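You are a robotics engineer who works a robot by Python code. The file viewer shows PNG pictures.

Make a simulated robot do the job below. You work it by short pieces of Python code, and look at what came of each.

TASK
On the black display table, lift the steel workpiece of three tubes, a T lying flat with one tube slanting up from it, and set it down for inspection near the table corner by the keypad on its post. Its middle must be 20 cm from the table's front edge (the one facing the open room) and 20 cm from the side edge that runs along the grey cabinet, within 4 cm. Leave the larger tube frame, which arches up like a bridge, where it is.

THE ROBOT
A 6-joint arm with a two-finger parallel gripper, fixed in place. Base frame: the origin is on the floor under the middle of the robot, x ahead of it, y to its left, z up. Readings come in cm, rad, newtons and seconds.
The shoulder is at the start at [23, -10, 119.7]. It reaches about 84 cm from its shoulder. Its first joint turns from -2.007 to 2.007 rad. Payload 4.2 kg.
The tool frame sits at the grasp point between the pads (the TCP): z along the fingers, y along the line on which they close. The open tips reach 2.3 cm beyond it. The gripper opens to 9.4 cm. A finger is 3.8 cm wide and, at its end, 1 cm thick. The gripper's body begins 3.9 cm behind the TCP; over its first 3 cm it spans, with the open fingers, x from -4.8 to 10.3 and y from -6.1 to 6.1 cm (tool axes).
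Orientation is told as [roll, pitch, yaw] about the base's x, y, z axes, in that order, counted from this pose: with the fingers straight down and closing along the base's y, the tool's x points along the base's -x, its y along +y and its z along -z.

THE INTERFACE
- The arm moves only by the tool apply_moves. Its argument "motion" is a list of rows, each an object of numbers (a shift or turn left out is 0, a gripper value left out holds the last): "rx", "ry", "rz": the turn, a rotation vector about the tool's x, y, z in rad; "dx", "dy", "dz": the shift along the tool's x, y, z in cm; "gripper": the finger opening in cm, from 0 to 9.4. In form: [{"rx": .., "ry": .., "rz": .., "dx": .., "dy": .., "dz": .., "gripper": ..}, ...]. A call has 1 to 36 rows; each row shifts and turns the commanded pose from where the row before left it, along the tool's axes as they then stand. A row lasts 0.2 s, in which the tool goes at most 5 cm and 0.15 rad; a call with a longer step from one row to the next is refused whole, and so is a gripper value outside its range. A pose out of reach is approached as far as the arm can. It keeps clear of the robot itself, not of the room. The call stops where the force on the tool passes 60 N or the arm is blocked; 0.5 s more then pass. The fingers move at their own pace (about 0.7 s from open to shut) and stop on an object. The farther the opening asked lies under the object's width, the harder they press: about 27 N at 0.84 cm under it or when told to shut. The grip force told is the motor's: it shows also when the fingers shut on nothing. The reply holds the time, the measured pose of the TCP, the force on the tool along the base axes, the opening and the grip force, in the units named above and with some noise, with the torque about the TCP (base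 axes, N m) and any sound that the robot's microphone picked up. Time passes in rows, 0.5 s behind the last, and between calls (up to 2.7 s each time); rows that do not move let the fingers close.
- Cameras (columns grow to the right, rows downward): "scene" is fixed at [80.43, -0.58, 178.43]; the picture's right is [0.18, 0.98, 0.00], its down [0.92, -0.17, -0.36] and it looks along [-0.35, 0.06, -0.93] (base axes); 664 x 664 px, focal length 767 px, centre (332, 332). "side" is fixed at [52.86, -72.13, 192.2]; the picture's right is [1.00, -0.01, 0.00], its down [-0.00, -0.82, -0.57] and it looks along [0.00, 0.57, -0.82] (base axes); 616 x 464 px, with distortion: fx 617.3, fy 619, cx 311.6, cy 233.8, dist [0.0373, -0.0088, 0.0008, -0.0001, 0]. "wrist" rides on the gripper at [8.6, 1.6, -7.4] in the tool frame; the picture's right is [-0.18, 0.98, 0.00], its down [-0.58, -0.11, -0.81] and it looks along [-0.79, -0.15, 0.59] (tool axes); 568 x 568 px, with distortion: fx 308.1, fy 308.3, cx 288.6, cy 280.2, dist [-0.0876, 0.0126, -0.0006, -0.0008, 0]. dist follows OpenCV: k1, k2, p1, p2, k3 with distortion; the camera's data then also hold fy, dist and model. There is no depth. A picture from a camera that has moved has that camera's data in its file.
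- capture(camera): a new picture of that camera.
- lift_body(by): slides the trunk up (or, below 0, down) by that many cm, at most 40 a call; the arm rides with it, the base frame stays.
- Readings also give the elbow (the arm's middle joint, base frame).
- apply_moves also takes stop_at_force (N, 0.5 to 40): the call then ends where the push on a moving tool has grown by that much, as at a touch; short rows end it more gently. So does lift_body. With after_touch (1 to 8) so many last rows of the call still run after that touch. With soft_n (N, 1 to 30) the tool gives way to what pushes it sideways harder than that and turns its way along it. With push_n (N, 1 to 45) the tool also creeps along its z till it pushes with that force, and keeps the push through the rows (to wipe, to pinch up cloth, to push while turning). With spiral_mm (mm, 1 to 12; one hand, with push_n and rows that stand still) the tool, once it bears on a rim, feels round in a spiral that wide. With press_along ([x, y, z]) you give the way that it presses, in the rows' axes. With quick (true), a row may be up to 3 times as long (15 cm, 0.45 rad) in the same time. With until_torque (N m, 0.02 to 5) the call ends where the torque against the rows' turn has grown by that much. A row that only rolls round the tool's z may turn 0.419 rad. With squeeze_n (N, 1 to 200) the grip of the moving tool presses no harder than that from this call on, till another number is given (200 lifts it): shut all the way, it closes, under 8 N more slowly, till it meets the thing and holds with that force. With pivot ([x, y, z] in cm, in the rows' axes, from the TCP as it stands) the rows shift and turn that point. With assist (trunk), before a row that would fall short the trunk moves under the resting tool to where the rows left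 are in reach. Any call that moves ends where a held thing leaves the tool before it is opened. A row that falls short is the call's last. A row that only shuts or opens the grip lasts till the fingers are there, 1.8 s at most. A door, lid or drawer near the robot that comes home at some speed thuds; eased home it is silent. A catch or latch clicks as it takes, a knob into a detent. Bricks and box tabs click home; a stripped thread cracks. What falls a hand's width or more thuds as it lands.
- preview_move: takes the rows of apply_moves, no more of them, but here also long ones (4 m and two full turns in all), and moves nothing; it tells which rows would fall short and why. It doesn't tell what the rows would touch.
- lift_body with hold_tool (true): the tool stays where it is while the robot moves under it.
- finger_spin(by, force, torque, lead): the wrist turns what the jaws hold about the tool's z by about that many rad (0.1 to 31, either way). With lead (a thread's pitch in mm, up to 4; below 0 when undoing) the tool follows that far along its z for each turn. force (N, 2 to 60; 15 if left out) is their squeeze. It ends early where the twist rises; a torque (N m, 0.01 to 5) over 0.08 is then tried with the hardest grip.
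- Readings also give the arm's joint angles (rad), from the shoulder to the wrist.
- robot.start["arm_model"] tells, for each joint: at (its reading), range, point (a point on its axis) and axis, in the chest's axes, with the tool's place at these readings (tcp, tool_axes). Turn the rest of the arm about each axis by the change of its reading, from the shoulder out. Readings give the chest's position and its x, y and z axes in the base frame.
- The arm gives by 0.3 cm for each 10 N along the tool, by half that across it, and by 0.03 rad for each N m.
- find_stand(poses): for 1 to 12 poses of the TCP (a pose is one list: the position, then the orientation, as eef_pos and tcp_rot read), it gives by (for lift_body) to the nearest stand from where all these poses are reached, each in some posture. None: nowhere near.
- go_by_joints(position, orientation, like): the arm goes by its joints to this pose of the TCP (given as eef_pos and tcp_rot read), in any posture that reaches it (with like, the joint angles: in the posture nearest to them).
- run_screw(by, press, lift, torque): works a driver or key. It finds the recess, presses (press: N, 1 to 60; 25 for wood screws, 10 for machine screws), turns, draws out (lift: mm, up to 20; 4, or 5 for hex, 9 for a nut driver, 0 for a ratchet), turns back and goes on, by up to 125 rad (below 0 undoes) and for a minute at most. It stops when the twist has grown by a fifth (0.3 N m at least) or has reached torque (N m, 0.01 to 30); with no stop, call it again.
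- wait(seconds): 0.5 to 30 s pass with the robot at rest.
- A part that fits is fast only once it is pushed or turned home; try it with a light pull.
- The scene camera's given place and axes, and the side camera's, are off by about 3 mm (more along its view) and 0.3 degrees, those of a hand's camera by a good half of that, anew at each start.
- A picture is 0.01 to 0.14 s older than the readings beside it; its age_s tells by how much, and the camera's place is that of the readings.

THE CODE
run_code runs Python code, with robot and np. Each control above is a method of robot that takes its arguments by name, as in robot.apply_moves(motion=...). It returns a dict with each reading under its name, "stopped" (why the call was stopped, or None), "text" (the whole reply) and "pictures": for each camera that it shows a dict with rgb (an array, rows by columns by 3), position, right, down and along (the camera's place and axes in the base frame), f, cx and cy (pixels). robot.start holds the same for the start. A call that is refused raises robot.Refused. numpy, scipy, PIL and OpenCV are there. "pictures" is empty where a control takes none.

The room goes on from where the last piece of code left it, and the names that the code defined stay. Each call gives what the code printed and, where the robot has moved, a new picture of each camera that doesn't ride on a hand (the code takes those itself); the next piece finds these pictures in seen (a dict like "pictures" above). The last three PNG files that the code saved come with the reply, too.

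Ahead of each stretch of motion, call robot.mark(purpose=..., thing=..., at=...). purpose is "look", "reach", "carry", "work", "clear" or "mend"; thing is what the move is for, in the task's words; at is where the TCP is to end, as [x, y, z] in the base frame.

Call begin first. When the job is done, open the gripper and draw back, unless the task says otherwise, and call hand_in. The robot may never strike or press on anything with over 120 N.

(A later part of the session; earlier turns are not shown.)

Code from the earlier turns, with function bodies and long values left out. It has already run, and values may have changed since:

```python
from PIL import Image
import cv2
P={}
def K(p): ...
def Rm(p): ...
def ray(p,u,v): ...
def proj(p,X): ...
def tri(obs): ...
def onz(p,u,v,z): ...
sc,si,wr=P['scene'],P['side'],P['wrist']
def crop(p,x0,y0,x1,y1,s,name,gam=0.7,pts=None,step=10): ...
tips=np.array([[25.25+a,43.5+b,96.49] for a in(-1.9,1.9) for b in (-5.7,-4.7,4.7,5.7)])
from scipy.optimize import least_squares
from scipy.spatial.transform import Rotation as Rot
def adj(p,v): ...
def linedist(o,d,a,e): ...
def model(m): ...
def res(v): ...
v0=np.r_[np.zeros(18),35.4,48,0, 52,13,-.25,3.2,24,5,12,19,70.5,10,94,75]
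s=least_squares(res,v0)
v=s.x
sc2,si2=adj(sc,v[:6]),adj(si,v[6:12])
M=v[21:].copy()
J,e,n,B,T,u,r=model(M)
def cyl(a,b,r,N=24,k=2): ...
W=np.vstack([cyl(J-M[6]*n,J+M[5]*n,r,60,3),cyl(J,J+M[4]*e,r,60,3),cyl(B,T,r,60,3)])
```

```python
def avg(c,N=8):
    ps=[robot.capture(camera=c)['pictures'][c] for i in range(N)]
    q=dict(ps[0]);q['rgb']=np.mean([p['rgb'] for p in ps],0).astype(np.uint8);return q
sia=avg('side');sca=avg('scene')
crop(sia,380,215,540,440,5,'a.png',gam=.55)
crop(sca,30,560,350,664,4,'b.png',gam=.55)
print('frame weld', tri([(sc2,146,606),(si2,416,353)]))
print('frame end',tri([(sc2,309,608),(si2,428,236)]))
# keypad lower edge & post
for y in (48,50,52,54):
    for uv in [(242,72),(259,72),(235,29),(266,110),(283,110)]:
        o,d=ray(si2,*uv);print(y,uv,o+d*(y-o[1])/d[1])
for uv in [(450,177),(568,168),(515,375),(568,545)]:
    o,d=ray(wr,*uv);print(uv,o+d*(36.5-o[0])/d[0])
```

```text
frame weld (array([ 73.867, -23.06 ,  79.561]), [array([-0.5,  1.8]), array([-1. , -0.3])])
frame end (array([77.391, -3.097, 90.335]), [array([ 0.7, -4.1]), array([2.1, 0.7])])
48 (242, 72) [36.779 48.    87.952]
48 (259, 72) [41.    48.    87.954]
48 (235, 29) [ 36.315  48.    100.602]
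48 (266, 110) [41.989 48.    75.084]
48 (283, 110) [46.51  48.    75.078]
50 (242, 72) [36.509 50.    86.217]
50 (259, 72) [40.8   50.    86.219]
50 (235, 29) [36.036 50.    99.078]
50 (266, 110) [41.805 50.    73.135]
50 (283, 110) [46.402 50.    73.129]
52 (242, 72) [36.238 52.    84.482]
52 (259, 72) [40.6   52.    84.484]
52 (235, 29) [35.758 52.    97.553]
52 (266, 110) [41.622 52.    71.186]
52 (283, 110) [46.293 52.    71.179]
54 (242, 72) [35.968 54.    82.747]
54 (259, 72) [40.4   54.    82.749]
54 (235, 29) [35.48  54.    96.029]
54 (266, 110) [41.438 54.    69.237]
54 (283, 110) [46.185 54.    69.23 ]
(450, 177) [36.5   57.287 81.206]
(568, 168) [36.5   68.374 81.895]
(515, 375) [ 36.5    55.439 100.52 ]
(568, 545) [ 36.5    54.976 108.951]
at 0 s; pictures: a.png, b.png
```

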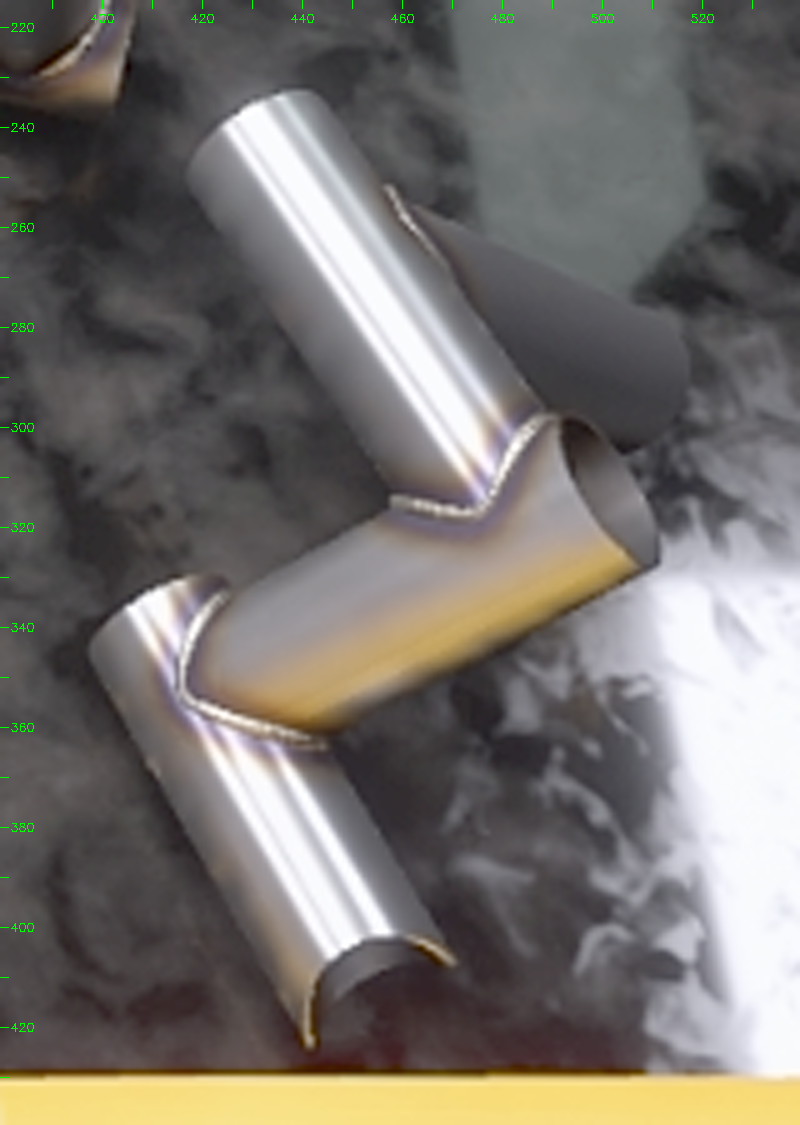

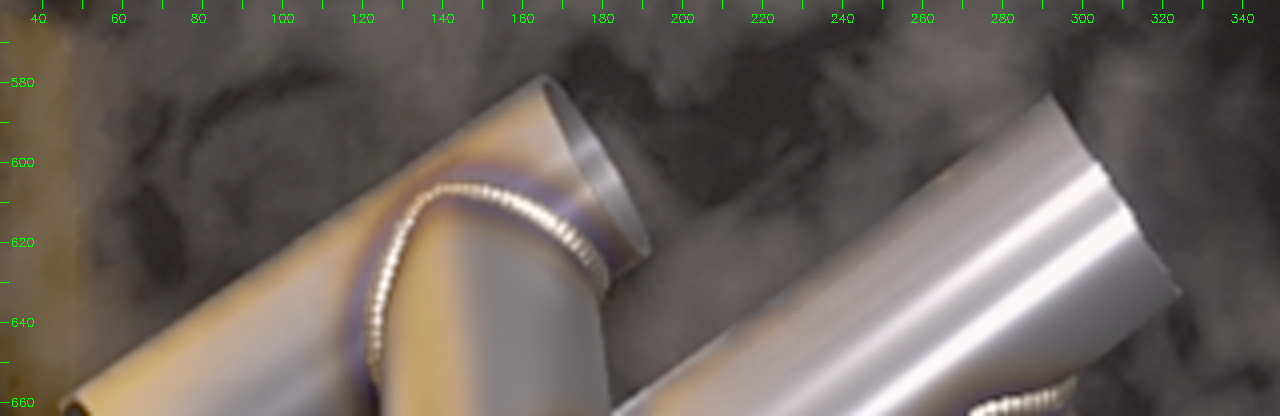

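```python
R0=np.diag([-1.,1,-1])
def RR(rpy): return Rot.from_euler('xyz',rpy).as_matrix()@R0
def rows_from(p,R,poses,grip=None):
    out=[]
    for i,(q,Q) in enumerate(poses):
        d=R.T@(q-p);w=Rot.from_matrix(R.T@Q).as_rotvec()
        row=dict(dx=d[0],dy=d[1],dz=d[2],rx=w[0],ry=w[1],rz=w[2]);row={k:float(x) for k,x in row.items()}
        if grip is not None: row['gripper']=grip
        out.append(row);p,R=q,Q
    return out
def bez(C,N,ramp=.3):
    from math import comb
    C=np.array(C,float);k=len(C)-1;t=np.linspace(0,1,400)
    X=sum(comb(k,i)*((1-t)**(k-i)*t**i)[:,None]*C[i] for i in range(k+1))
    s=np.r_[0,np.cumsum(np.linalg.norm(np.diff(X,axis=0),axis=1))];s/=s[-1]
    tt=(np.arange(N)+.5)/N;vv=np.minimum(1,np.minimum(tt,1-tt)/ramp+.1);f=np.cumsum(vv)/vv.sum()
    return np.array([[np.interp(a,s,X[:,j]) for j in range(3)] for a in f]),f
def slerp(Ra,Rb,f): return Ra@Rot.from_rotvec(Rot.from_matrix(Ra.T@Rb).as_rotvec()*min(1,f)).as_matrix()
Rg=RR([0,-0.175,M[2]]);zt_=Rg[:,2]
G=J+10.4*e+[0,0,0.55];Pg=G-9*zt_
S=np.array(robot.start['eef_pos']);Rs=RR(robot.start['tcp_rot'])
X,f=bez([S,S+[12,-15,0],Pg-13*zt_,Pg],17)
rows=rows_from(S,Rs,[(x,slerp(Rs,Rg,a/.85)) for x,a in zip(X,f)])
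print(G,Pg,zt_);print(X,np.linalg.norm(np.diff(X,axis=0),axis=1).max())
shift=np.array([-6.2,17.5,0])
more=rows_from(Pg,Rg,[(G,Rg),(G+[0,0,6],Rg),(G+shift+[0,0,6],Rg),(G+shift,Rg),(G+shift-22*zt_,Rg)])
print(robot.preview_move(motion=rows+more)['text'])
```

```text
[62.196 11.694 78.625] [60.689 12.122 87.487] [ 0.167 -0.048 -0.985]
[[25.751 42.881 98.791]
 [26.763 41.661 98.796]
 [28.317 39.867 98.811]
 [30.446 37.53  98.832]
 [33.187 34.685 98.844]
 [36.054 31.865 98.815]
 [38.985 29.113 98.719]
 [41.971 26.427 98.525]
 [45.002 23.805 98.194]
 [48.065 21.254 97.67 ]
 [51.141 18.791 96.869]
 [54.18  16.459 95.656]
 [57.011 14.399 93.843]
 [58.962 13.078 91.75 ]
 [60.051 12.419 89.755]
 [60.529 12.18  88.265]
 [60.689 12.122 87.487]] 4.021389335449699
would fall short: row 1, 2, 3, 4, 5, 6, 7, 8, 9, 10, 11, 12, 13, 14, 15, 16, 17, 18, 19, 20 (row 1: the arm would meet the robot's body; short by 0.5 cm and 0.0 rad; another posture of the arm reaches the last pose; with assist the robot looks for a place from which the rows are in reach)
at 0 s; pictures: scene, side
```

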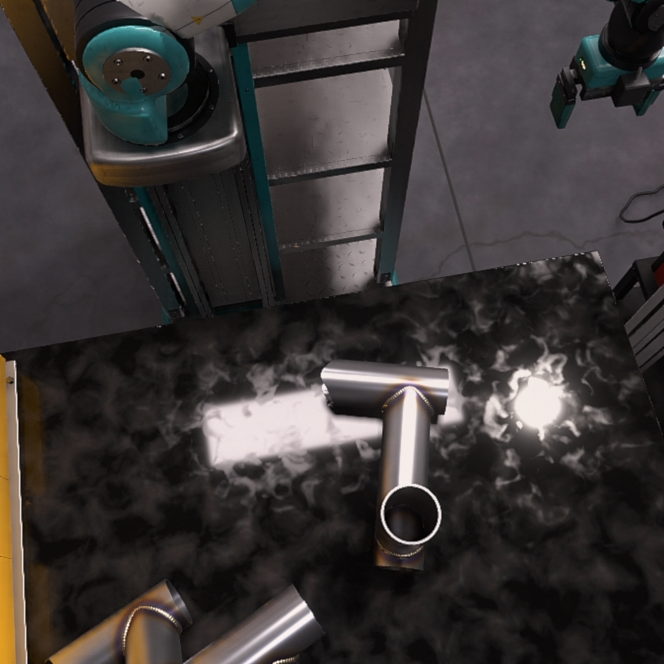

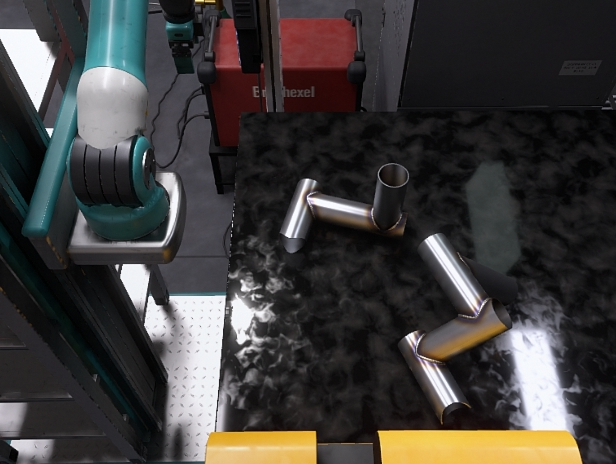

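```python
for d in [(1,0,0),(3,0,0),(0,-1,0),(0,-3,0),(0,0,3),(0,0,-3),(3,-1,0),(3,-2,0),(3,-3,0),(3,-3,2),(6,-6,0),(0,2,0)]:
    print(d,robot.preview_move(motion=rows_from(S,Rs,[(S+d,Rs)]))['text'])
for w in [(0,-.05,0),(0,0,-.05),(0,0,.05)]:
    print(w,robot.preview_move(motion=rows_from(S,Rs,[(S,RR(w))]))['text'])
o=[0,-0.175,float(M[2])]
print(robot.find_stand(poses=[[*map(float,p),*o] for p in (Pg,G,G+shift,G+shift-20*zt_)])['text'])
```

```text
(1, 0, 0) every row is in reach
(3, 0, 0) every row is in reach
(0, -1, 0) would fall short: row 1 (row 1: the arm would meet the robot's body; short by 0.9 cm and 0.0 rad; the last pose is in reach with the trunk moved by 5.0 cm; with assist the robot looks for a place from which the rows are in reach)
(0, -3, 0) would fall short: row 1 (row 1: the arm would meet the robot's body; short by 2.9 cm and 0.0 rad; the last pose is in reach with the trunk moved by 5.0 cm; with assist the robot looks for a place from which the rows are in reach)
(0, 0, 3) would fall short: row 1 (row 1: the arm would meet the robot's body; short by 2.8 cm and 0.0 rad; the last pose is in reach with the trunk moved by 5.0 cm; with assist the robot looks for a place from which the rows are in reach)
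(0, 0, -3) every row is in reach
(3, -1, 0) would fall short: row 1 (row 1: the arm would meet the robot's body; short by 2.4 cm and 0.0 rad; the last pose is in reach with the trunk moved by 5.0 cm; with assist the robot looks for a place from which the rows are in reach)
(3, -2, 0) would fall short: row 1 (row 1: the arm would meet the robot's body; short by 3.3 cm and 0.0 rad; the last pose is in reach with the trunk moved by 5.0 cm; with assist the robot looks for a place from which the rows are in reach)
(3, -3, 0) would fall short: row 1 (row 1: the arm would meet the robot's body; short by 4.0 cm and 0.0 rad; the last pose is in reach with the trunk moved by 5.0 cm; with assist the robot looks for a place from which the rows are in reach)
(3, -3, 2) would fall short: row 1 (row 1: the arm would meet the robot's body; short by 4.6 cm and 0.0 rad; the last pose is in reach with the trunk moved by 5.0 cm; with assist the robot looks for a place from which the rows are in reach)
(6, -6, 0) would fall short: row 1 (row 1: the arm would meet the robot's body; short by 8.2 cm and 0.0 rad; the last pose is in reach with the trunk moved by 5.0 cm; with assist the robot looks for a place from which the rows are in reach)
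(0, 2, 0) every row is in reach
(0, -0.05, 0) every row is in reach
(0, 0, -0.05) every row is in reach
(0, 0, 0.05) every row is in reach
by: -10.0
at 0 s; pictures: scene, side
```

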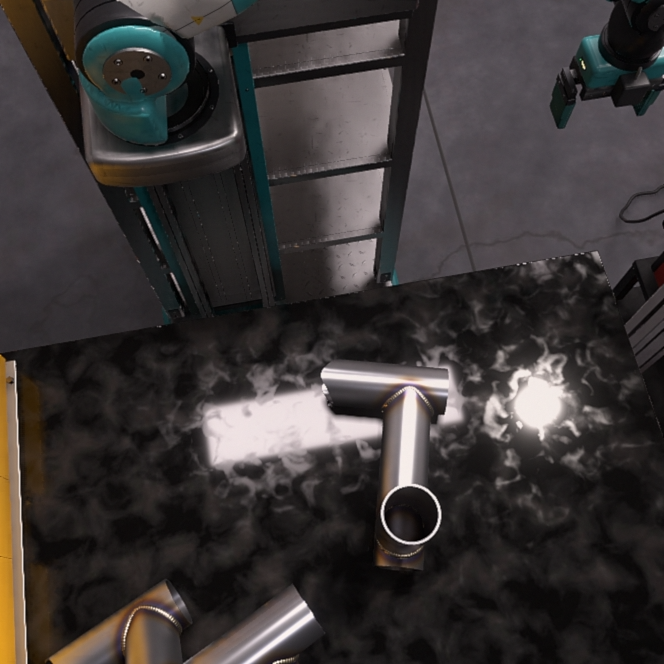

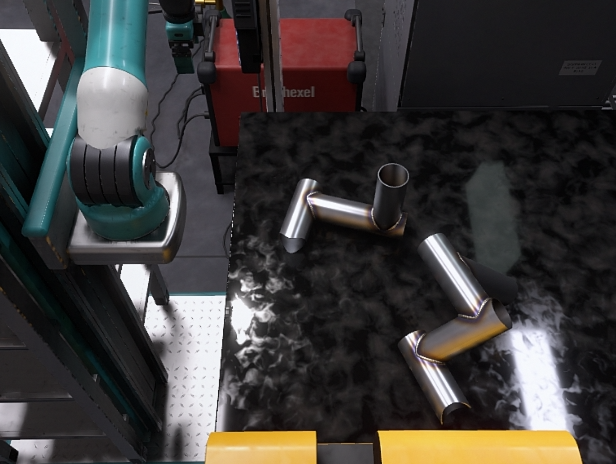

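```python
for nm,p in dict(Pg=Pg,G=G,Gup=G+[0,0,6],Dup=G+shift+[0,0,6],D=G+shift,Dback10=G+shift-10*zt_,Dback=G+shift-20*zt_).items():
    print(nm,p,robot.find_stand(poses=[[*map(float,p),*o]])['text'])
for c1 in [(12,0,0),(18,-3,-2),(15,-6,-4),(20,-8,-3),(12,-8,-8)]:
    X,f=bez([S,S+c1,Pg-11*zt_,Pg],17)
    rows=rows_from(S,Rs,[(x,slerp(Rs,Rg,a/.85)) for x,a in zip(X,f)])
    print(c1,robot.preview_move(motion=rows+more)['text'])
```

```text
Pg [60.689 12.122 87.487] by: 0.0
G [62.196 11.694 78.625] by: 0.0
Gup [62.196 11.694 84.625] by: 0.0
Dup [55.996 29.194 84.625] by: 0.0
D [55.996 29.194 78.625] by: -10.0
Dback10 [54.321 29.67  88.472] by: 0.0
Dback [52.647 30.146 98.319] by: 0.0
(12, 0, 0) would fall short: row 3, 4, 5, 6, 7, 8, 9, 10, 11, 12, 13, 14, 15, 16, 17, 18, 19, 20 (row 3: the arm would meet the robot's body; short by 2.5 cm and 0.017 rad; another posture of the arm reaches the last pose; with assist the robot looks for a place from which the rows are in reach)
(18, -3, -2) would fall short: row 3, 4, 5, 6, 7, 8, 9, 10, 11, 12, 13, 14, 15, 16, 17, 18, 19, 20 (row 3: the arm would meet the robot's body; short by 2.3 cm and 0.017 rad; another posture of the arm reaches the last pose; with assist the robot looks for a place from which the rows are in reach)
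(15, -6, -4) would fall short: row 2, 3, 4, 5, 6, 7, 8, 9, 10, 11, 12, 13, 14, 15, 16, 17, 18, 19, 20 (row 2: the arm would meet the robot's body; short by 1.0 cm and 0.0 rad; another posture of the arm reaches the last pose; with assist the robot looks for a place from which the rows are in reach)
(20, -8, -3) would fall short: row 2, 3, 4, 5, 6, 7, 8, 9, 10, 11, 12, 13, 14, 15, 16, 17, 18, 19, 20 (row 2: the arm would meet the robot's body; short by 1.4 cm and 0.017 rad; another posture of the arm reaches the last pose; with assist the robot looks for a place from which the rows are in reach)
(12, -8, -8) would fall short: row 3, 4, 5, 6, 7, 8, 9, 10, 11, 12, 13, 14, 15, 16, 17, 18, 19, 20 (row 3: the arm would meet the robot's body; short by 2.2 cm and 0.017 rad; another posture of the arm reaches the last pose; with assist the robot looks for a place from which the rows are in reach)
at 0 s; pictures: scene, side
```

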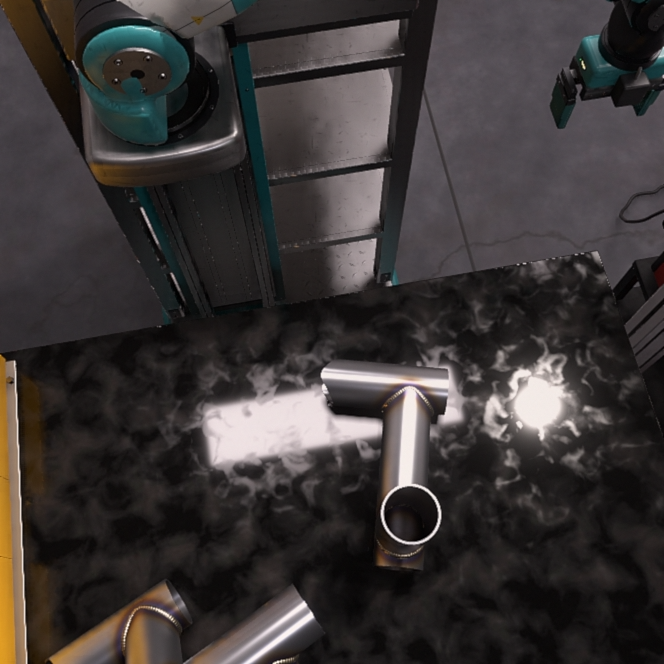

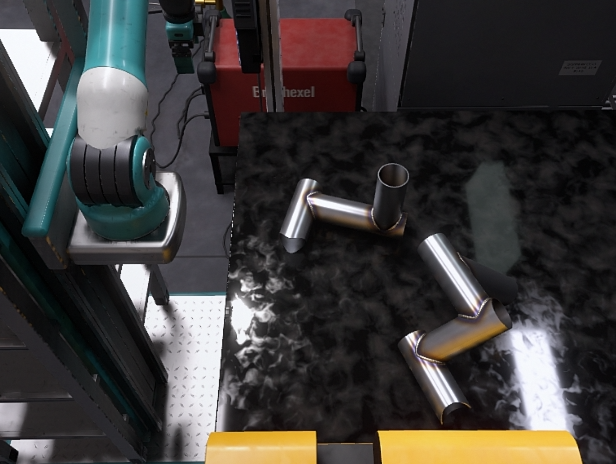

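```python
AM=robot.start['arm_model'];q0=np.array(AM['at']);chest=np.array(robot.start['chest position'])
def fk(q,dz=0,pts=False):
    R=np.eye(3);t=np.zeros(3);PP=[]
    for i in range(7):
        a=np.array(AM['axis'][i]);p=np.array(AM['point'][i]);PP.append(R@p+t+chest+[0,0,dz])
        if not a.any(): continue
        Q=Rot.from_rotvec(a/np.linalg.norm(a)*(q[i]-q0[i])).as_matrix()
        t=t+R@(p-Q@p);R=R@Q
    out=(R@np.array(AM['tcp'])+t+chest+[0,0,dz],R@np.array(AM['tool_axes']).T)
    return np.array(PP) if pts else out
def ik(p,R,qi=q0,dz=0):
    def f(q):
        a,B_=fk(q,dz);return np.r_[a-p,30*Rot.from_matrix(B_.T@R).as_rotvec(),q[2]]
    s=least_squares(f,qi);return s.x,np.linalg.norm(s.fun)
for dz in (0,-5,-10,-15):
    for nm,p in dict(Pg=Pg,G=G,D=G+shift,Db=G+shift-20*zt_).items(): print(dz,nm,*ik(p,Rg,dz=dz))
p00,R00=fk(q0)
for dq in [(.05,0,0),(.1,0,0),(.2,0,0),(.3,0,0),(.5,0,0),(.8,0,0),(.1,.03,0),(.2,.05,0),(.3,.1,0),(.5,.1,0),(0,0,.1),(0,0,.3),(.3,0,.2),(0,-.03,0),(0,-.03,-.1),(0,.1,.1),(.3,.1,.2)]:
    q=q0+[dq[0],dq[1],0,dq[2],0,-dq[1]-dq[2],-dq[0]];
    ps=[fk(q0+(q-q0)*t) for t in np.linspace(.1,1,10)]
    print(dq,ps[-1][0],robot.preview_move(motion=rows_from(p00,R00,ps))['text'][:140])
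```

```text
0 Pg [-0.608  1.036  0.     1.903  0.136  0.091  0.865] 4.733980848595327e-13
0 G [-0.579  1.286  0.     1.706  0.132  0.033  0.844] 1.0003143101401174e-11
0 D [-0.952  1.369  0.     1.381  0.174  0.327  1.168] 1.793696442954225e-14
0 Db [-1.022  0.869  0.     1.694  0.195  0.523  1.197] 4.869526956074008e-13
-5 Pg [-0.609  0.901  0.     1.96   0.137  0.167  0.855] 2.7192412169521873e-14
-5 G [-0.579  1.149  0.     1.803  0.132  0.073  0.839] 8.072546601109467e-12
-5 D [-0.952  1.237  0.     1.485  0.176  0.355  1.163] 1.2669672841772363e-10
-5 Db [-1.024  0.764  0.     1.701  0.208  0.619  1.175] 8.024408783959004e-13
-10 Pg [-0.609  0.771 -0.     1.994  0.14   0.263  0.842] 7.994326343751598e-15
-10 G [-0.58   1.015 -0.     1.878  0.133  0.132  0.831] 2.3028641313170474e-14
-10 D [-0.953  1.113  0.     1.562  0.179  0.402  1.154] 2.924018651692522e-11
-10 Db [-1.027  0.671 -0.     1.684  0.227  0.727  1.148] 2.2010038359405967e-12
-15 Pg [-0.61   0.647 -0.     2.005  0.146  0.375  0.826] 4.093571728938917e-14
-15 G [-0.58   0.884 -0.     1.929  0.135  0.212  0.821] 2.284309269479934e-14
-15 D [-0.954  0.994  0.     1.614  0.185  0.467  1.142] 1.2515026041908347e-11
-15 Db [-1.031  0.59   0.     1.644  0.256  0.845  1.111] 1.2364575519728514e-11
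(0.05, 0, 0) [27.76  43.232 98.87 ] every row is in reach
(0.1, 0, 0) [30.417 42.921 98.87 ] every row is in reach
(0.2, 0, 0) [35.669 41.903 98.87 ] every row is in reach
(0.3, 0, 0) [40.793 40.366 98.87 ] every row is in reach
(0.5, 0, 0) [50.455 35.8   98.87 ] every row is in reach
(0.8, 0, 0) [62.776 25.599 98.87 ] every row is in reach
(0.1, 0.03, 0) [30.4   42.801 97.266] every row is in reach
(0.2, 0.05, 0) [35.615 41.681 96.199] every row is in reach
(0.3, 0.1, 0) [40.596 39.81  93.543] every row is in reach
(0.5, 0.1, 0) [50.151 35.294 93.543] every row is in reach
(0, 0, 0.1) [24.998 41.203 96.664] every row is in reach
(0, 0, 0.3) [24.79  36.185 92.965] every row is in reach
(0.3, 0, 0.2) [39.243 36.005 94.689] every row is in reach
(0, -0.03, 0) [ 25.093  43.483 100.477] every row is in reach
(0, -0.03, -0.1) [ 25.172  45.386 102.951] would fall short: row 3, 4, 5, 6, 7, 8, 9, 10 (row 3: the arm would meet the robot's body; short by 0.4 cm and 0.0 rad; the last pose is in 
(0, 0.1, 0.1) [24.965 40.404 91.569] every row is in reach
(0.3, 0.1, 0.2) [38.914 35.078 89.845] every row is in reach
at 0 s; pictures: scene, side
```

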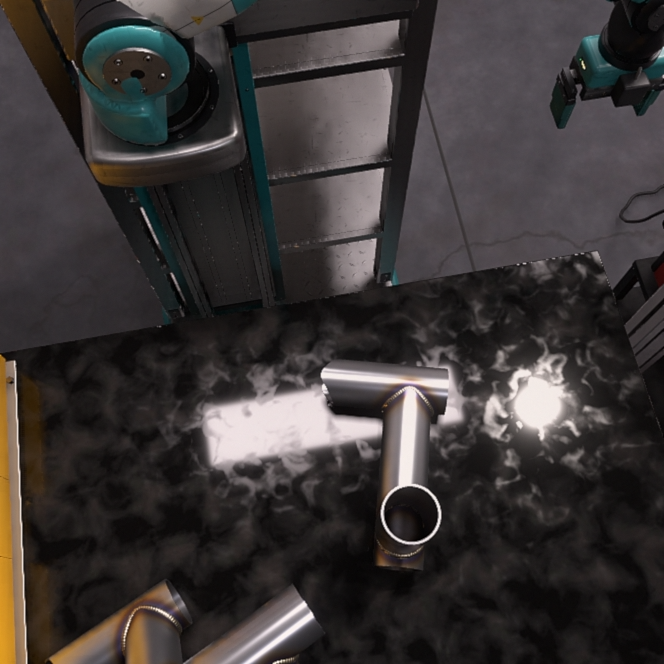

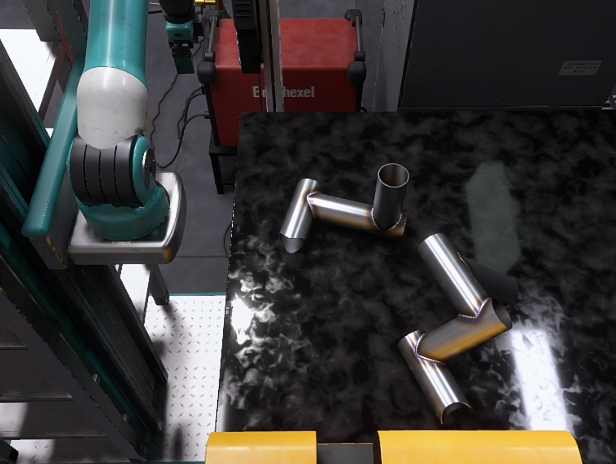

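```python
qP,_=ik(Pg,Rg)
for t in np.linspace(0,1,6): print(fk(q0+(qP-q0)*t)[0])
for c1,b in [((18,-2,-3),6),((18,-4,-4),6),((16,-5,-5),5),((20,-2,-2),8)]:
    X,f=bez([S,S+c1,Pg-b*zt_+[0,9,0],Pg],18)
    poses=[(x,slerp(Rs,Rg,a)) for x,a in zip(X,f)]
    print([round(ik(*p)[0][1],2) for p in poses])
    rows=rows_from(S,Rs,poses)
    print(c1,robot.preview_move(motion=rows+more)['text'])
poses=[fk(q0+(qP-q0)*t) for t in f]
print(robot.preview_move(motion=rows_from(p00,R00,poses)+more)['text'])
```

```text
[25.09 43.41 98.87]
[35.089 40.458 96.018]
[44.033 35.463 93.43 ]
[51.479 28.77  91.133]
[57.098 20.821 89.147]
[60.689 12.122 87.487]
[np.float64(0.94), np.float64(0.94), np.float64(0.95), np.float64(0.95), np.float64(0.94), np.float64(0.94), np.float64(0.94), np.float64(0.94), np.float64(0.93), np.float64(0.94), np.float64(0.94), np.float64(0.95), np.float64(0.96), np.float64(0.98), np.float64(1.0), np.float64(1.01), np.float64(1.03), np.float64(1.04)]
(18, -2, -3) every row is in reach
[np.float64(0.94), np.float64(0.94), np.float64(0.94), np.float64(0.94), np.float64(0.94), np.float64(0.94), np.float64(0.93), np.float64(0.93), np.float64(0.93), np.float64(0.93), np.float64(0.94), np.float64(0.95), np.float64(0.96), np.float64(0.98), np.float64(1.0), np.float64(1.01), np.float64(1.03), np.float64(1.04)]
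(18, -4, -4) every row is in reach
[np.float64(0.94), np.float64(0.94), np.float64(0.94), np.float64(0.94), np.float64(0.94), np.float64(0.94), np.float64(0.93), np.float64(0.94), np.float64(0.94), np.float64(0.94), np.float64(0.95), np.float64(0.96), np.float64(0.97), np.float64(0.99), np.float64(1.0), np.float64(1.02), np.float64(1.03), np.float64(1.04)]
(16, -5, -5) every row is in reach
[np.float64(0.94), np.float64(0.94), np.float64(0.94), np.float64(0.94), np.float64(0.94), np.float64(0.93), np.float64(0.93), np.float64(0.92), np.float64(0.92), np.float64(0.92), np.float64(0.92), np.float64(0.93), np.float64(0.94), np.float64(0.96), np.float64(0.98), np.float64(1.01), np.float64(1.03), np.float64(1.04)]
(20, -2, -2) every row is in reach
every row is in reach
at 0 s; pictures: scene, side
```

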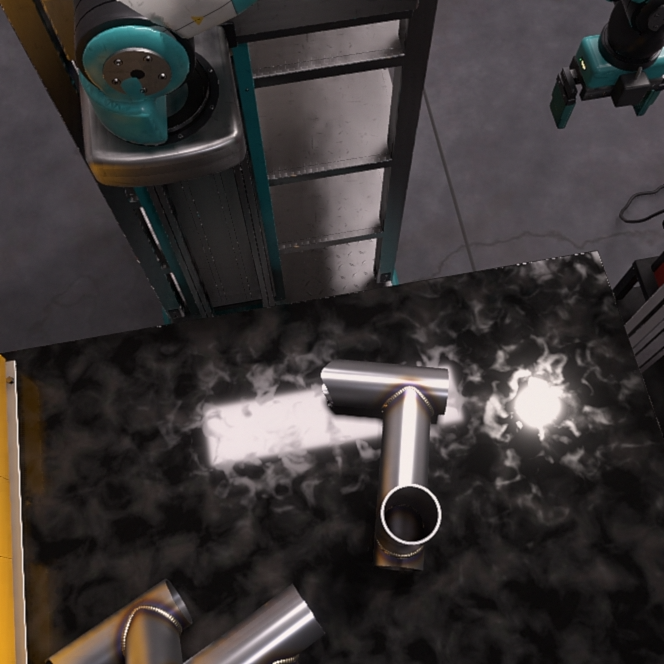

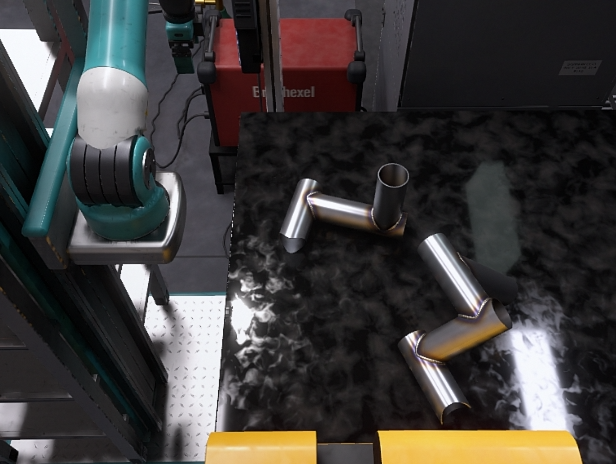

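```python
X,f=bez([S,S+[17,-3,-4.5],Pg-5*zt_+[0,9,0],Pg],18)
poses=[(x,slerp(Rs,Rg,a)) for x,a in zip(X,f)]
rows=rows_from(S,Rs,poses,grip=9.4)
D=G+shift
more=rows_from(Pg,Rg,[(p,Rg) for p in (G,G+[0,0,6],D+[0,0,6],D,D-[0,0,1.5],D-10*zt_,D-22*zt_)])
t=robot.preview_move(motion=rows+more)['text'];print(t,np.linalg.norm(np.diff(X,axis=0),axis=1).max())
if t.startswith('every'):
    robot.mark(purpose='reach',thing='steel workpiece of three tubes',at=[float(x) for x in G])
    r_=robot.apply_moves(motion=rows);print(r_['text'])
    w1=robot.capture(camera='wrist')['pictures']['wrist']
    W=np.vstack([cyl(J-M[6]*n,J+M[5]*n,r,60,3),cyl(J,J+M[4]*e,r,60,5),cyl(B,T,r,60,3)])
    crop(w1,0,0,568,568,2,'a.png',pts=proj(w1,W),step=20)
    s1=robot.capture(camera='side')['pictures']['side'];crop(s1,250,60,450,270,5,'b.png')
```

```text
every row is in reach 3.730250137953348
clock: 4.1
eef_pos: [60.52, 12.12, 87.18]
tcp_rot: [0.003, -0.172, -0.277]
force: [1.1, 0.1, 0.4]
ft_torque: [0.01, 0.03, 0.04]
gripper_width: 9.39
gripper_force: 0.0
joint angles: [-0.609, 1.037, 0.0, 1.911, 0.133, 0.082, 0.866]
elbow: [49.22, 8.12, 134.22]
joints allow a turn about the tool's z of: [2.094, -3.84]
trunk travel left (down, up): [-79.2, 19.8]
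chest position: [22.87, -0.06, 119.79]
chest axes: [[1.0, 0.0, 0.0], [0.0, 1.0, 0.0], [0.0, 0.0, 1.0]]
at 4 s; pictures: scene, side, a.png, b.png
```

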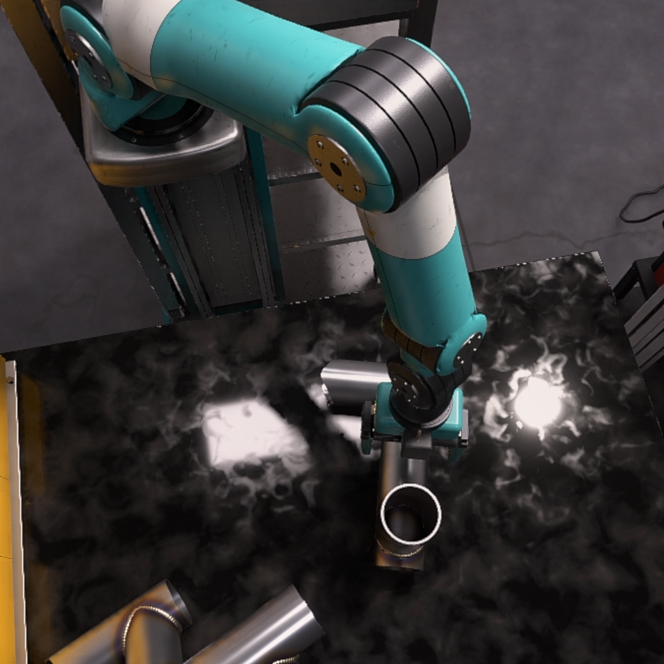

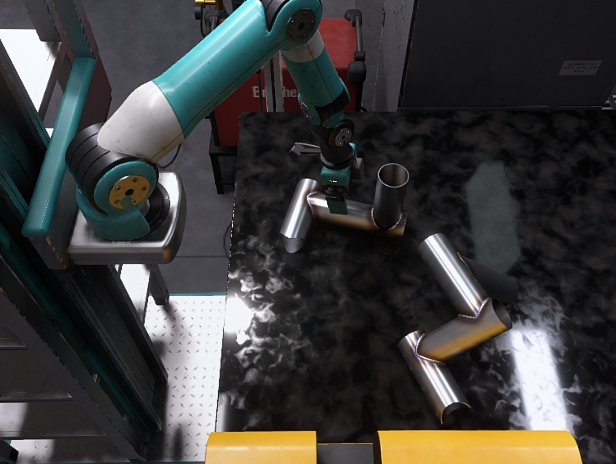

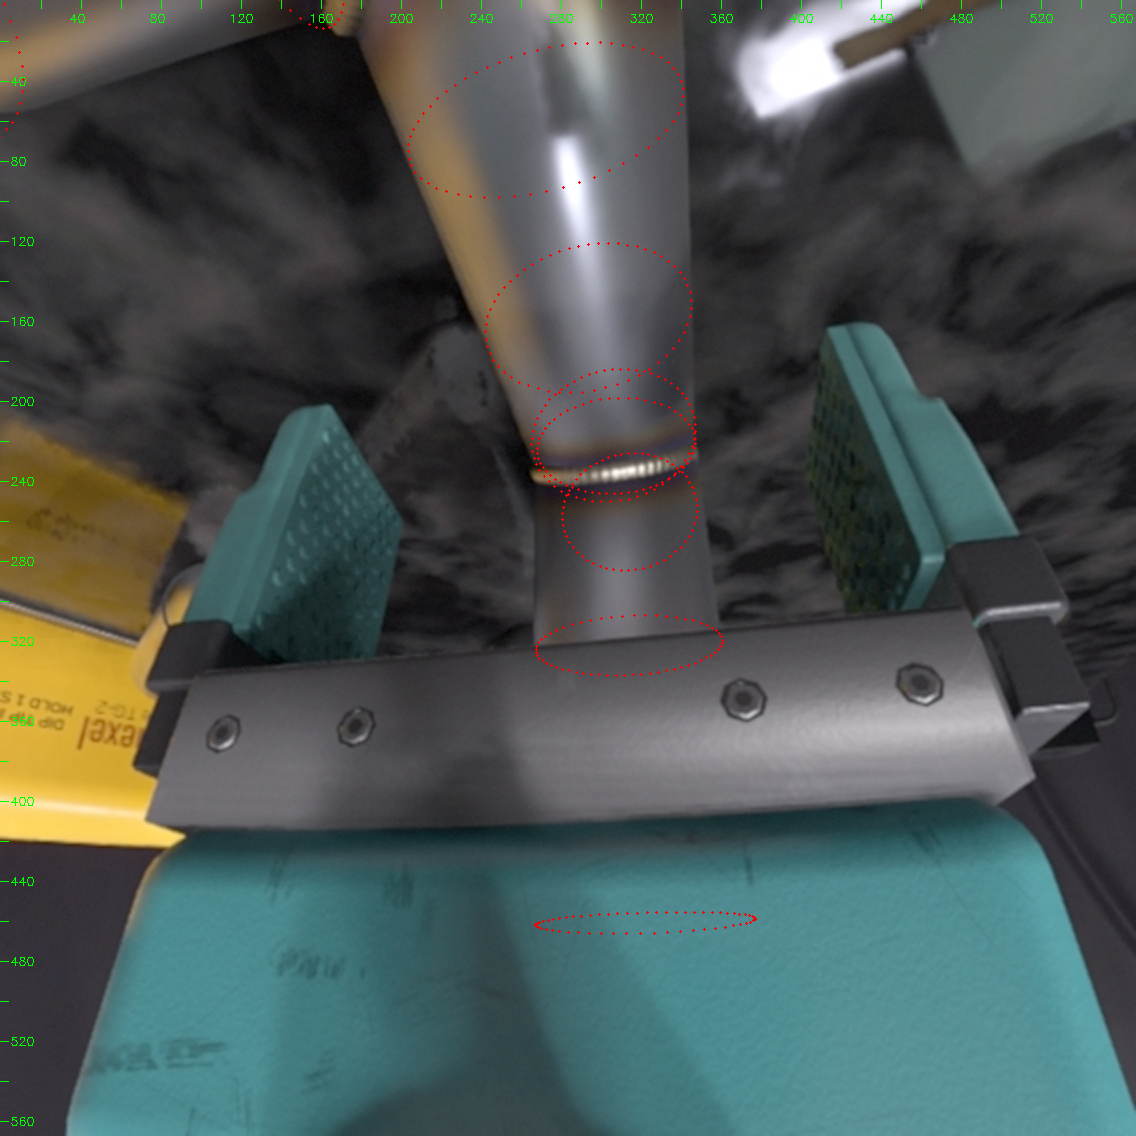

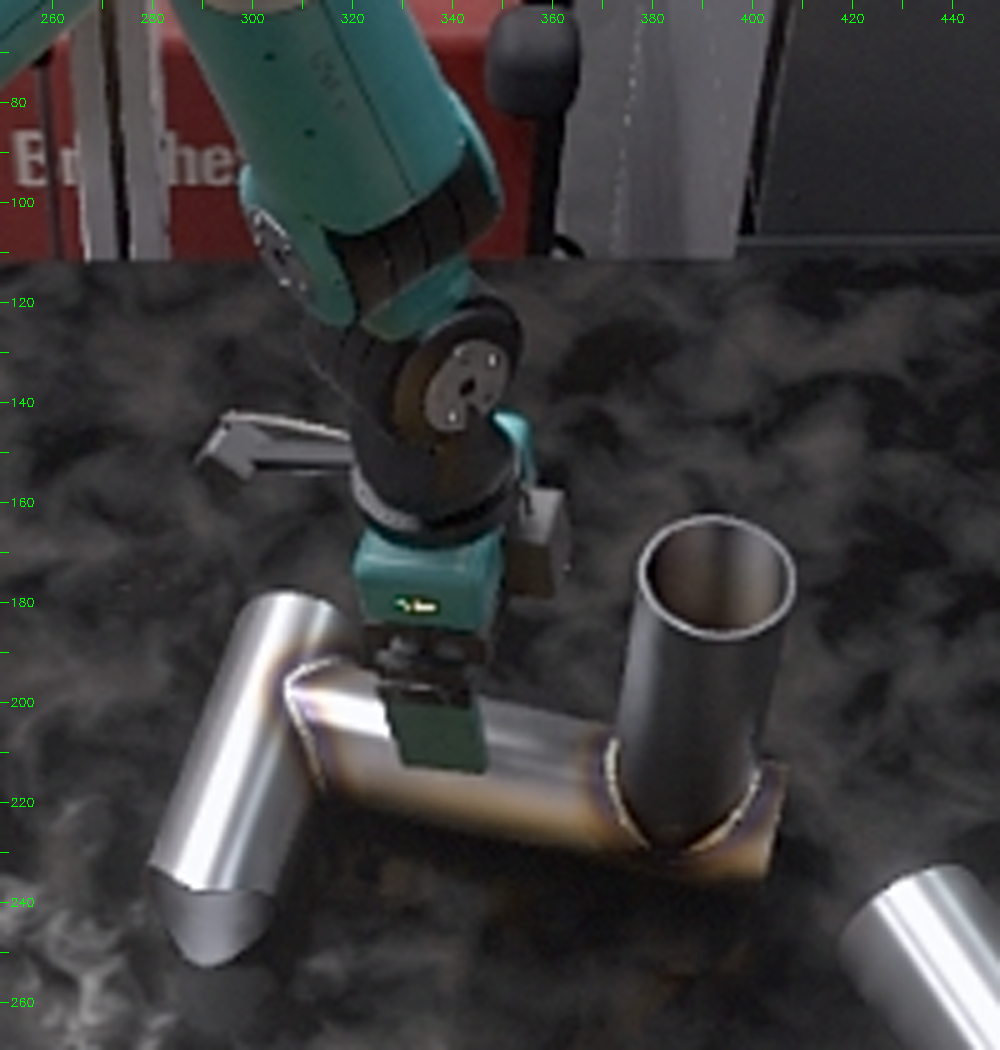

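```python
c=robot.capture(camera='wrist');print(c['text'])
p=np.array(c.get('eef_pos',r_['eef_pos']));Rc=RR(c.get('tcp_rot',r_['tcp_rot']))
G2=G+[0,0,0.1]
X,f=bez([p,G2],7,ramp=.4)
rows=rows_from(p,Rg,[(x,Rg) for x in X])
r_=robot.apply_moves(motion=rows);print(r_['text'])
err=np.array(r_['eef_pos'])-G2;print(err,err@e,err@n)
if r_['stopped'] is None and np.linalg.norm(r_['force'])<5 and np.linalg.norm(err)<.6:
    r_=robot.apply_moves(motion=[dict(gripper=0)]);print(r_['text'])
w2=robot.capture(camera='wrist')['pictures']['wrist'];crop(w2,0,0,568,568,2,'a.png',pts=proj(w2,W),step=20)
s1=robot.capture(camera='side')['pictures']['side'];crop(s1,250,60,450,270,5,'b.png')
```

```text
taken
clock: 6.0
eef_pos: [62.31, 11.41, 79.05]
tcp_rot: [0.001, -0.172, -0.277]
force: [0.4, -0.2, 0.9]
ft_torque: [0.01, 0.0, -0.01]
gripper_width: 9.39
gripper_force: 0.0
joint angles: [-0.571, 1.272, 0.0, 1.723, 0.127, 0.031, 0.834]
elbow: [52.18, 8.75, 126.54]
joints allow a turn about the tool's z of: [2.094, -3.84]
trunk travel left (down, up): [-79.2, 19.8]
chest position: [22.87, -0.06, 119.79]
chest axes: [[1.0, 0.0, 0.0], [0.0, 1.0, 0.0], [0.0, 0.0, 1.0]]
[ 0.114 -0.284  0.325] 0.18714002657413922 -0.24208748777904204
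clock: 7.0
eef_pos: [62.33, 11.44, 79.06]
tcp_rot: [0.005, -0.172, -0.279]
force: [-1.5, 0.3, 0.6]
mean force: [0.1, 0.16, 0.35]
ft_torque: [0.03, -0.03, -0.03]
gripper_width: 6.23
gripper_force: 27.3
joint angles: [-0.571, 1.272, 0.0, 1.721, 0.127, 0.031, 0.838]
elbow: [51.72, 8.88, 126.58]
joints allow a turn about the tool's z of: [2.094, -3.84]
trunk travel left (down, up): [-79.2, 19.8]
chest position: [22.88, -0.06, 119.79]
chest axes: [[1.0, 0.0, 0.0], [0.0, 1.0, 0.0], [0.0, 0.0, 1.0]]
Traceback (most recent call last):
  File "code12", line 11, in <module>
    w2=robot.capture(camera='wrist')['pictures']['wrist'];crop(w2,0,0,568,568,2,'a.png',pts=proj(w2,W),step=20)
                                                          ~~~~^^^^^^^^^^^^^^^^^^^^^^^^^^^^^^^^^^^^^^^^^^^^^^^^^
  File "code2", line 36, in crop
    cv2.circle(a,(int((u-x0+.5)*s),int((v-y0+.5)*s)),1,(255,0,0),-1)
    ~~~~~~~~~~^^^^^^^^^^^^^^^^^^^^^^^^^^^^^^^^^^^^^^^^^^^^^^^^^^^^^^
cv2.error: OpenCV(4.12.0) :-1: error: (-5:Bad argument) in function 'circle'
> Overload resolution failed:
>  - Can't parse 'center'. Sequence item with index 0 has a wrong type
>  - Can't parse 'center'. Sequence item with index 0 has a wrong type
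at 7 s; pictures: scene, side
```

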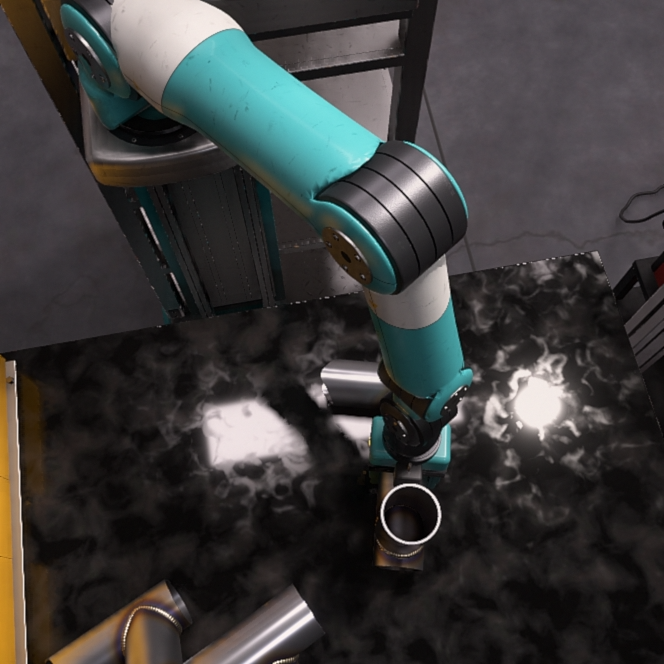

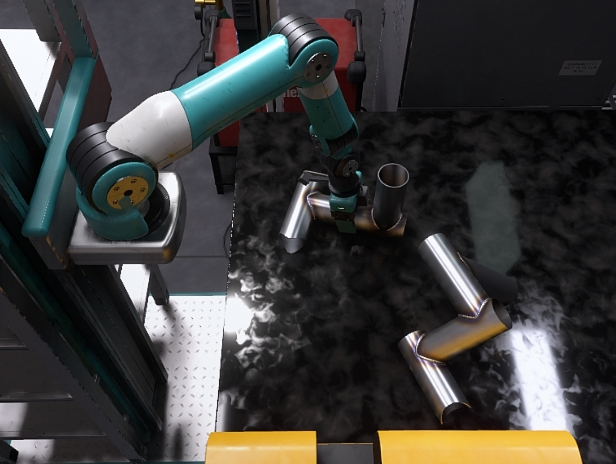

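```python
Gm=np.array(r_['eef_pos']);Rm_=RR(r_['tcp_rot'])
D=Gm+shift
robot.mark(purpose='carry',thing='steel workpiece of three tubes',at=[float(x) for x in D])
X,f=bez([Gm,Gm+[0,0,5]],7,ramp=.45)
r_=robot.apply_moves(motion=rows_from(Gm,Rg,[(x,Rg) for x in X]));print(r_['text'])
w3=robot.capture(camera='wrist')['pictures']['wrist']
Image.fromarray(np.hstack([w2['rgb'],w3['rgb']])).save('a.png')
s1=robot.capture(camera='side')['pictures']['side'];crop(s1,250,100,450,270,5,'b.png',pts=proj(si2,W+np.array(r_['eef_pos'])-Gm))
```

```text
clock: 8.7
eef_pos: [62.43, 11.51, 84.0]
tcp_rot: [0.003, -0.172, -0.277]
force: [0.3, 0.7, -0.6]
ft_torque: [-0.02, 0.02, -0.03]
gripper_width: 6.24
gripper_force: 0.1
joint angles: [-0.572, 1.136, 0.0, 1.813, 0.127, 0.077, 0.833]
elbow: [50.93, 7.75, 131.01]
joints allow a turn about the tool's z of: [2.094, -3.84]
trunk travel left (down, up): [-79.2, 19.8]
chest position: [22.87, -0.06, 119.79]
chest axes: [[1.0, 0.0, 0.0], [0.0, 1.0, 0.0], [0.0, 0.0, 1.0]]
at 9 s; pictures: scene, side, a.png, b.png
```

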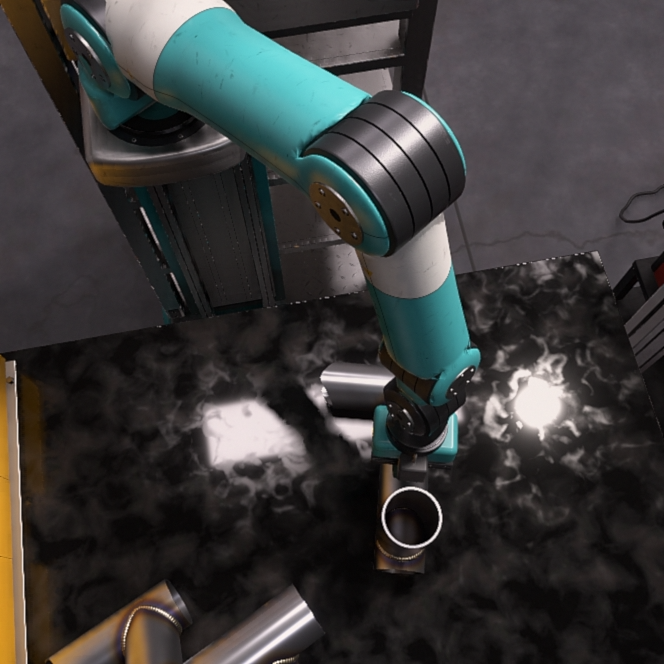

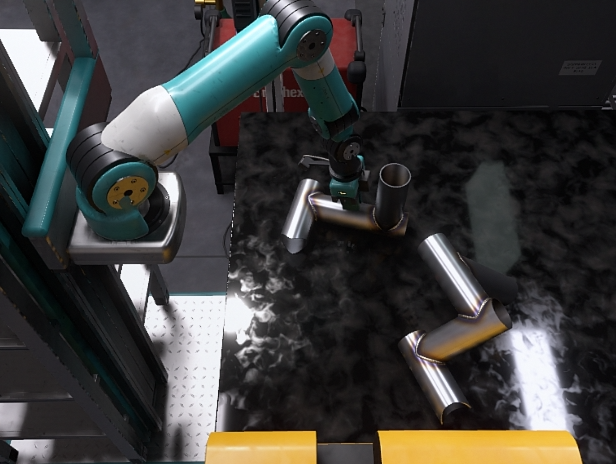

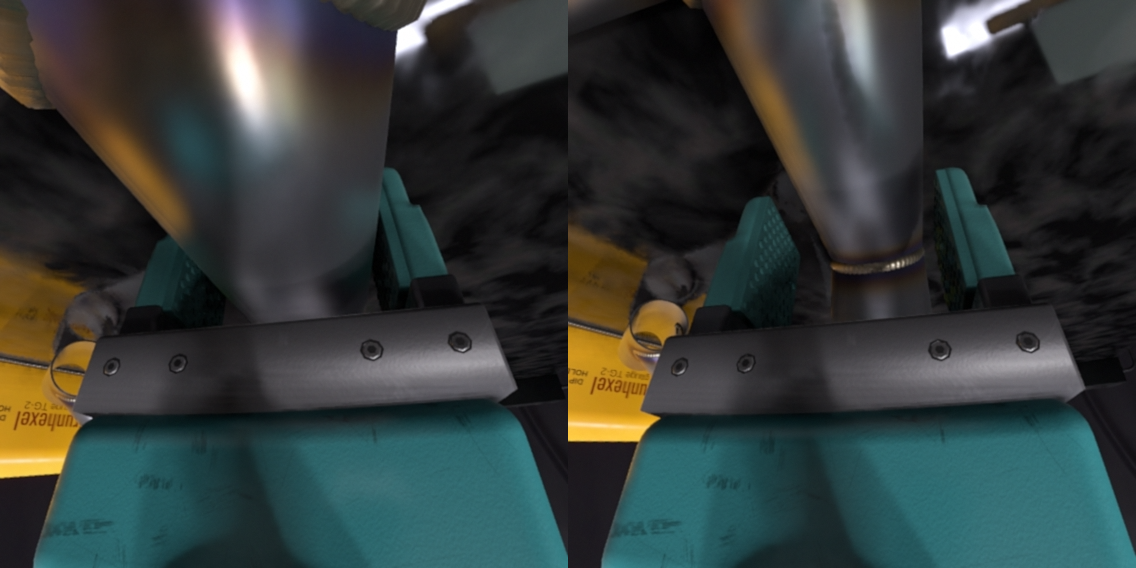

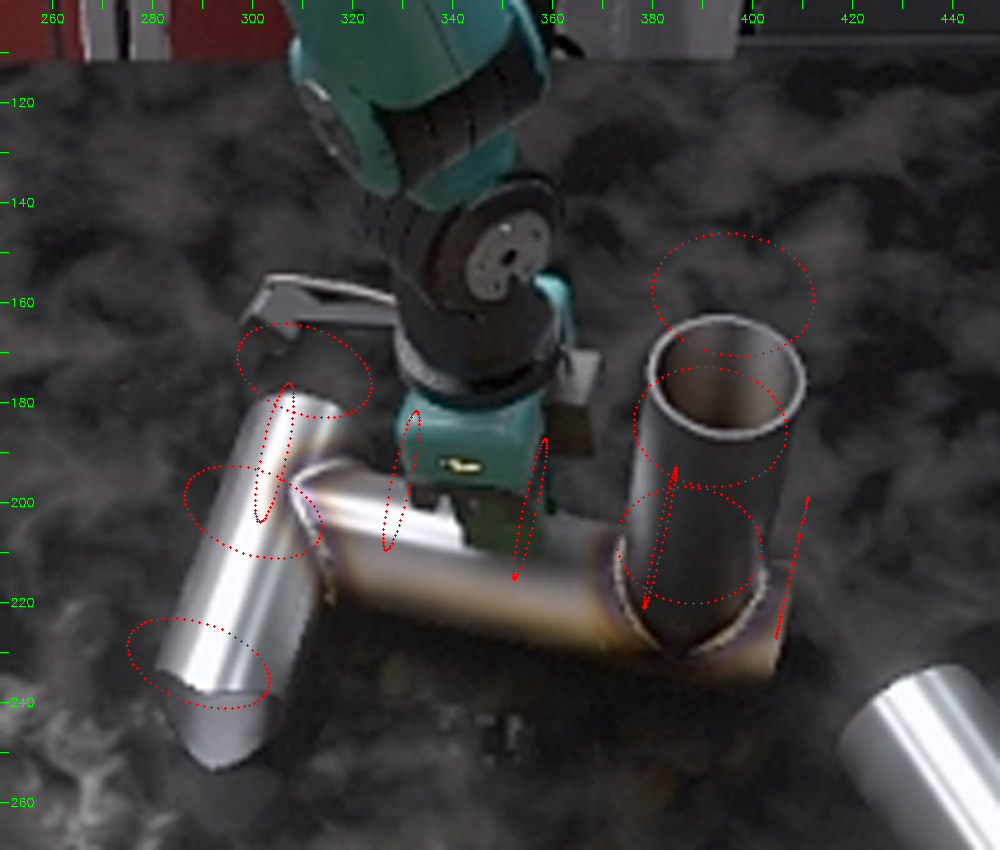

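```python
print({k:v for k,v in r_.items() if k not in('pictures','text')})
print(X)
s2=robot.capture(camera='scene')['pictures']['scene'];crop(s2,300,340,480,590,5,'a.png',pts=proj(sc2,W))
w4=robot.capture(camera='wrist')['pictures']['wrist'];print(w4['position'],w3['position'])
def vis(p,X_):
    X_=X_[(X_-p['position'])@p['along']>3];uv=proj(p,X_);return uv[(np.abs(uv)<2000).all(1)]
crop(w4,0,0,568,568,2,'b.png',pts=vis(w4,W),step=20)
```

```text
{'stopped': None, 'clock': 8.7, 'eef_pos': [62.43, 11.51, 84.0], 'tcp_rot': [0.003, -0.172, -0.277], 'force': [0.3, 0.7, -0.6], 'ft_torque': [-0.02, 0.02, -0.03], 'gripper_width': 6.24, 'gripper_force': 0.1, 'joint angles': [-0.572, 1.136, 0.0, 1.813, 0.127, 0.077, 0.833], 'elbow': [50.93, 7.75, 131.01], "joints allow a turn about the tool's z of": [2.094, -3.84], 'trunk travel left (down, up)': [-79.2, 19.8], 'chest position': [22.87, -0.06, 119.79], 'chest axes': [[1.0, 0.0, 0.0], [0.0, 1.0, 0.0], [0.0, 0.0, 1.0]]}
[[62.33  11.44  79.35 ]
 [62.33  11.44  79.997]
 [62.33  11.44  80.999]
 [62.33  11.44  82.121]
 [62.33  11.44  83.123]
 [62.33  11.44  83.77 ]
 [62.33  11.44  84.06 ]]
[53.44 15.77 89.73] [53.44 15.77 89.75]
at 9 s; pictures: a.png, b.png
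```

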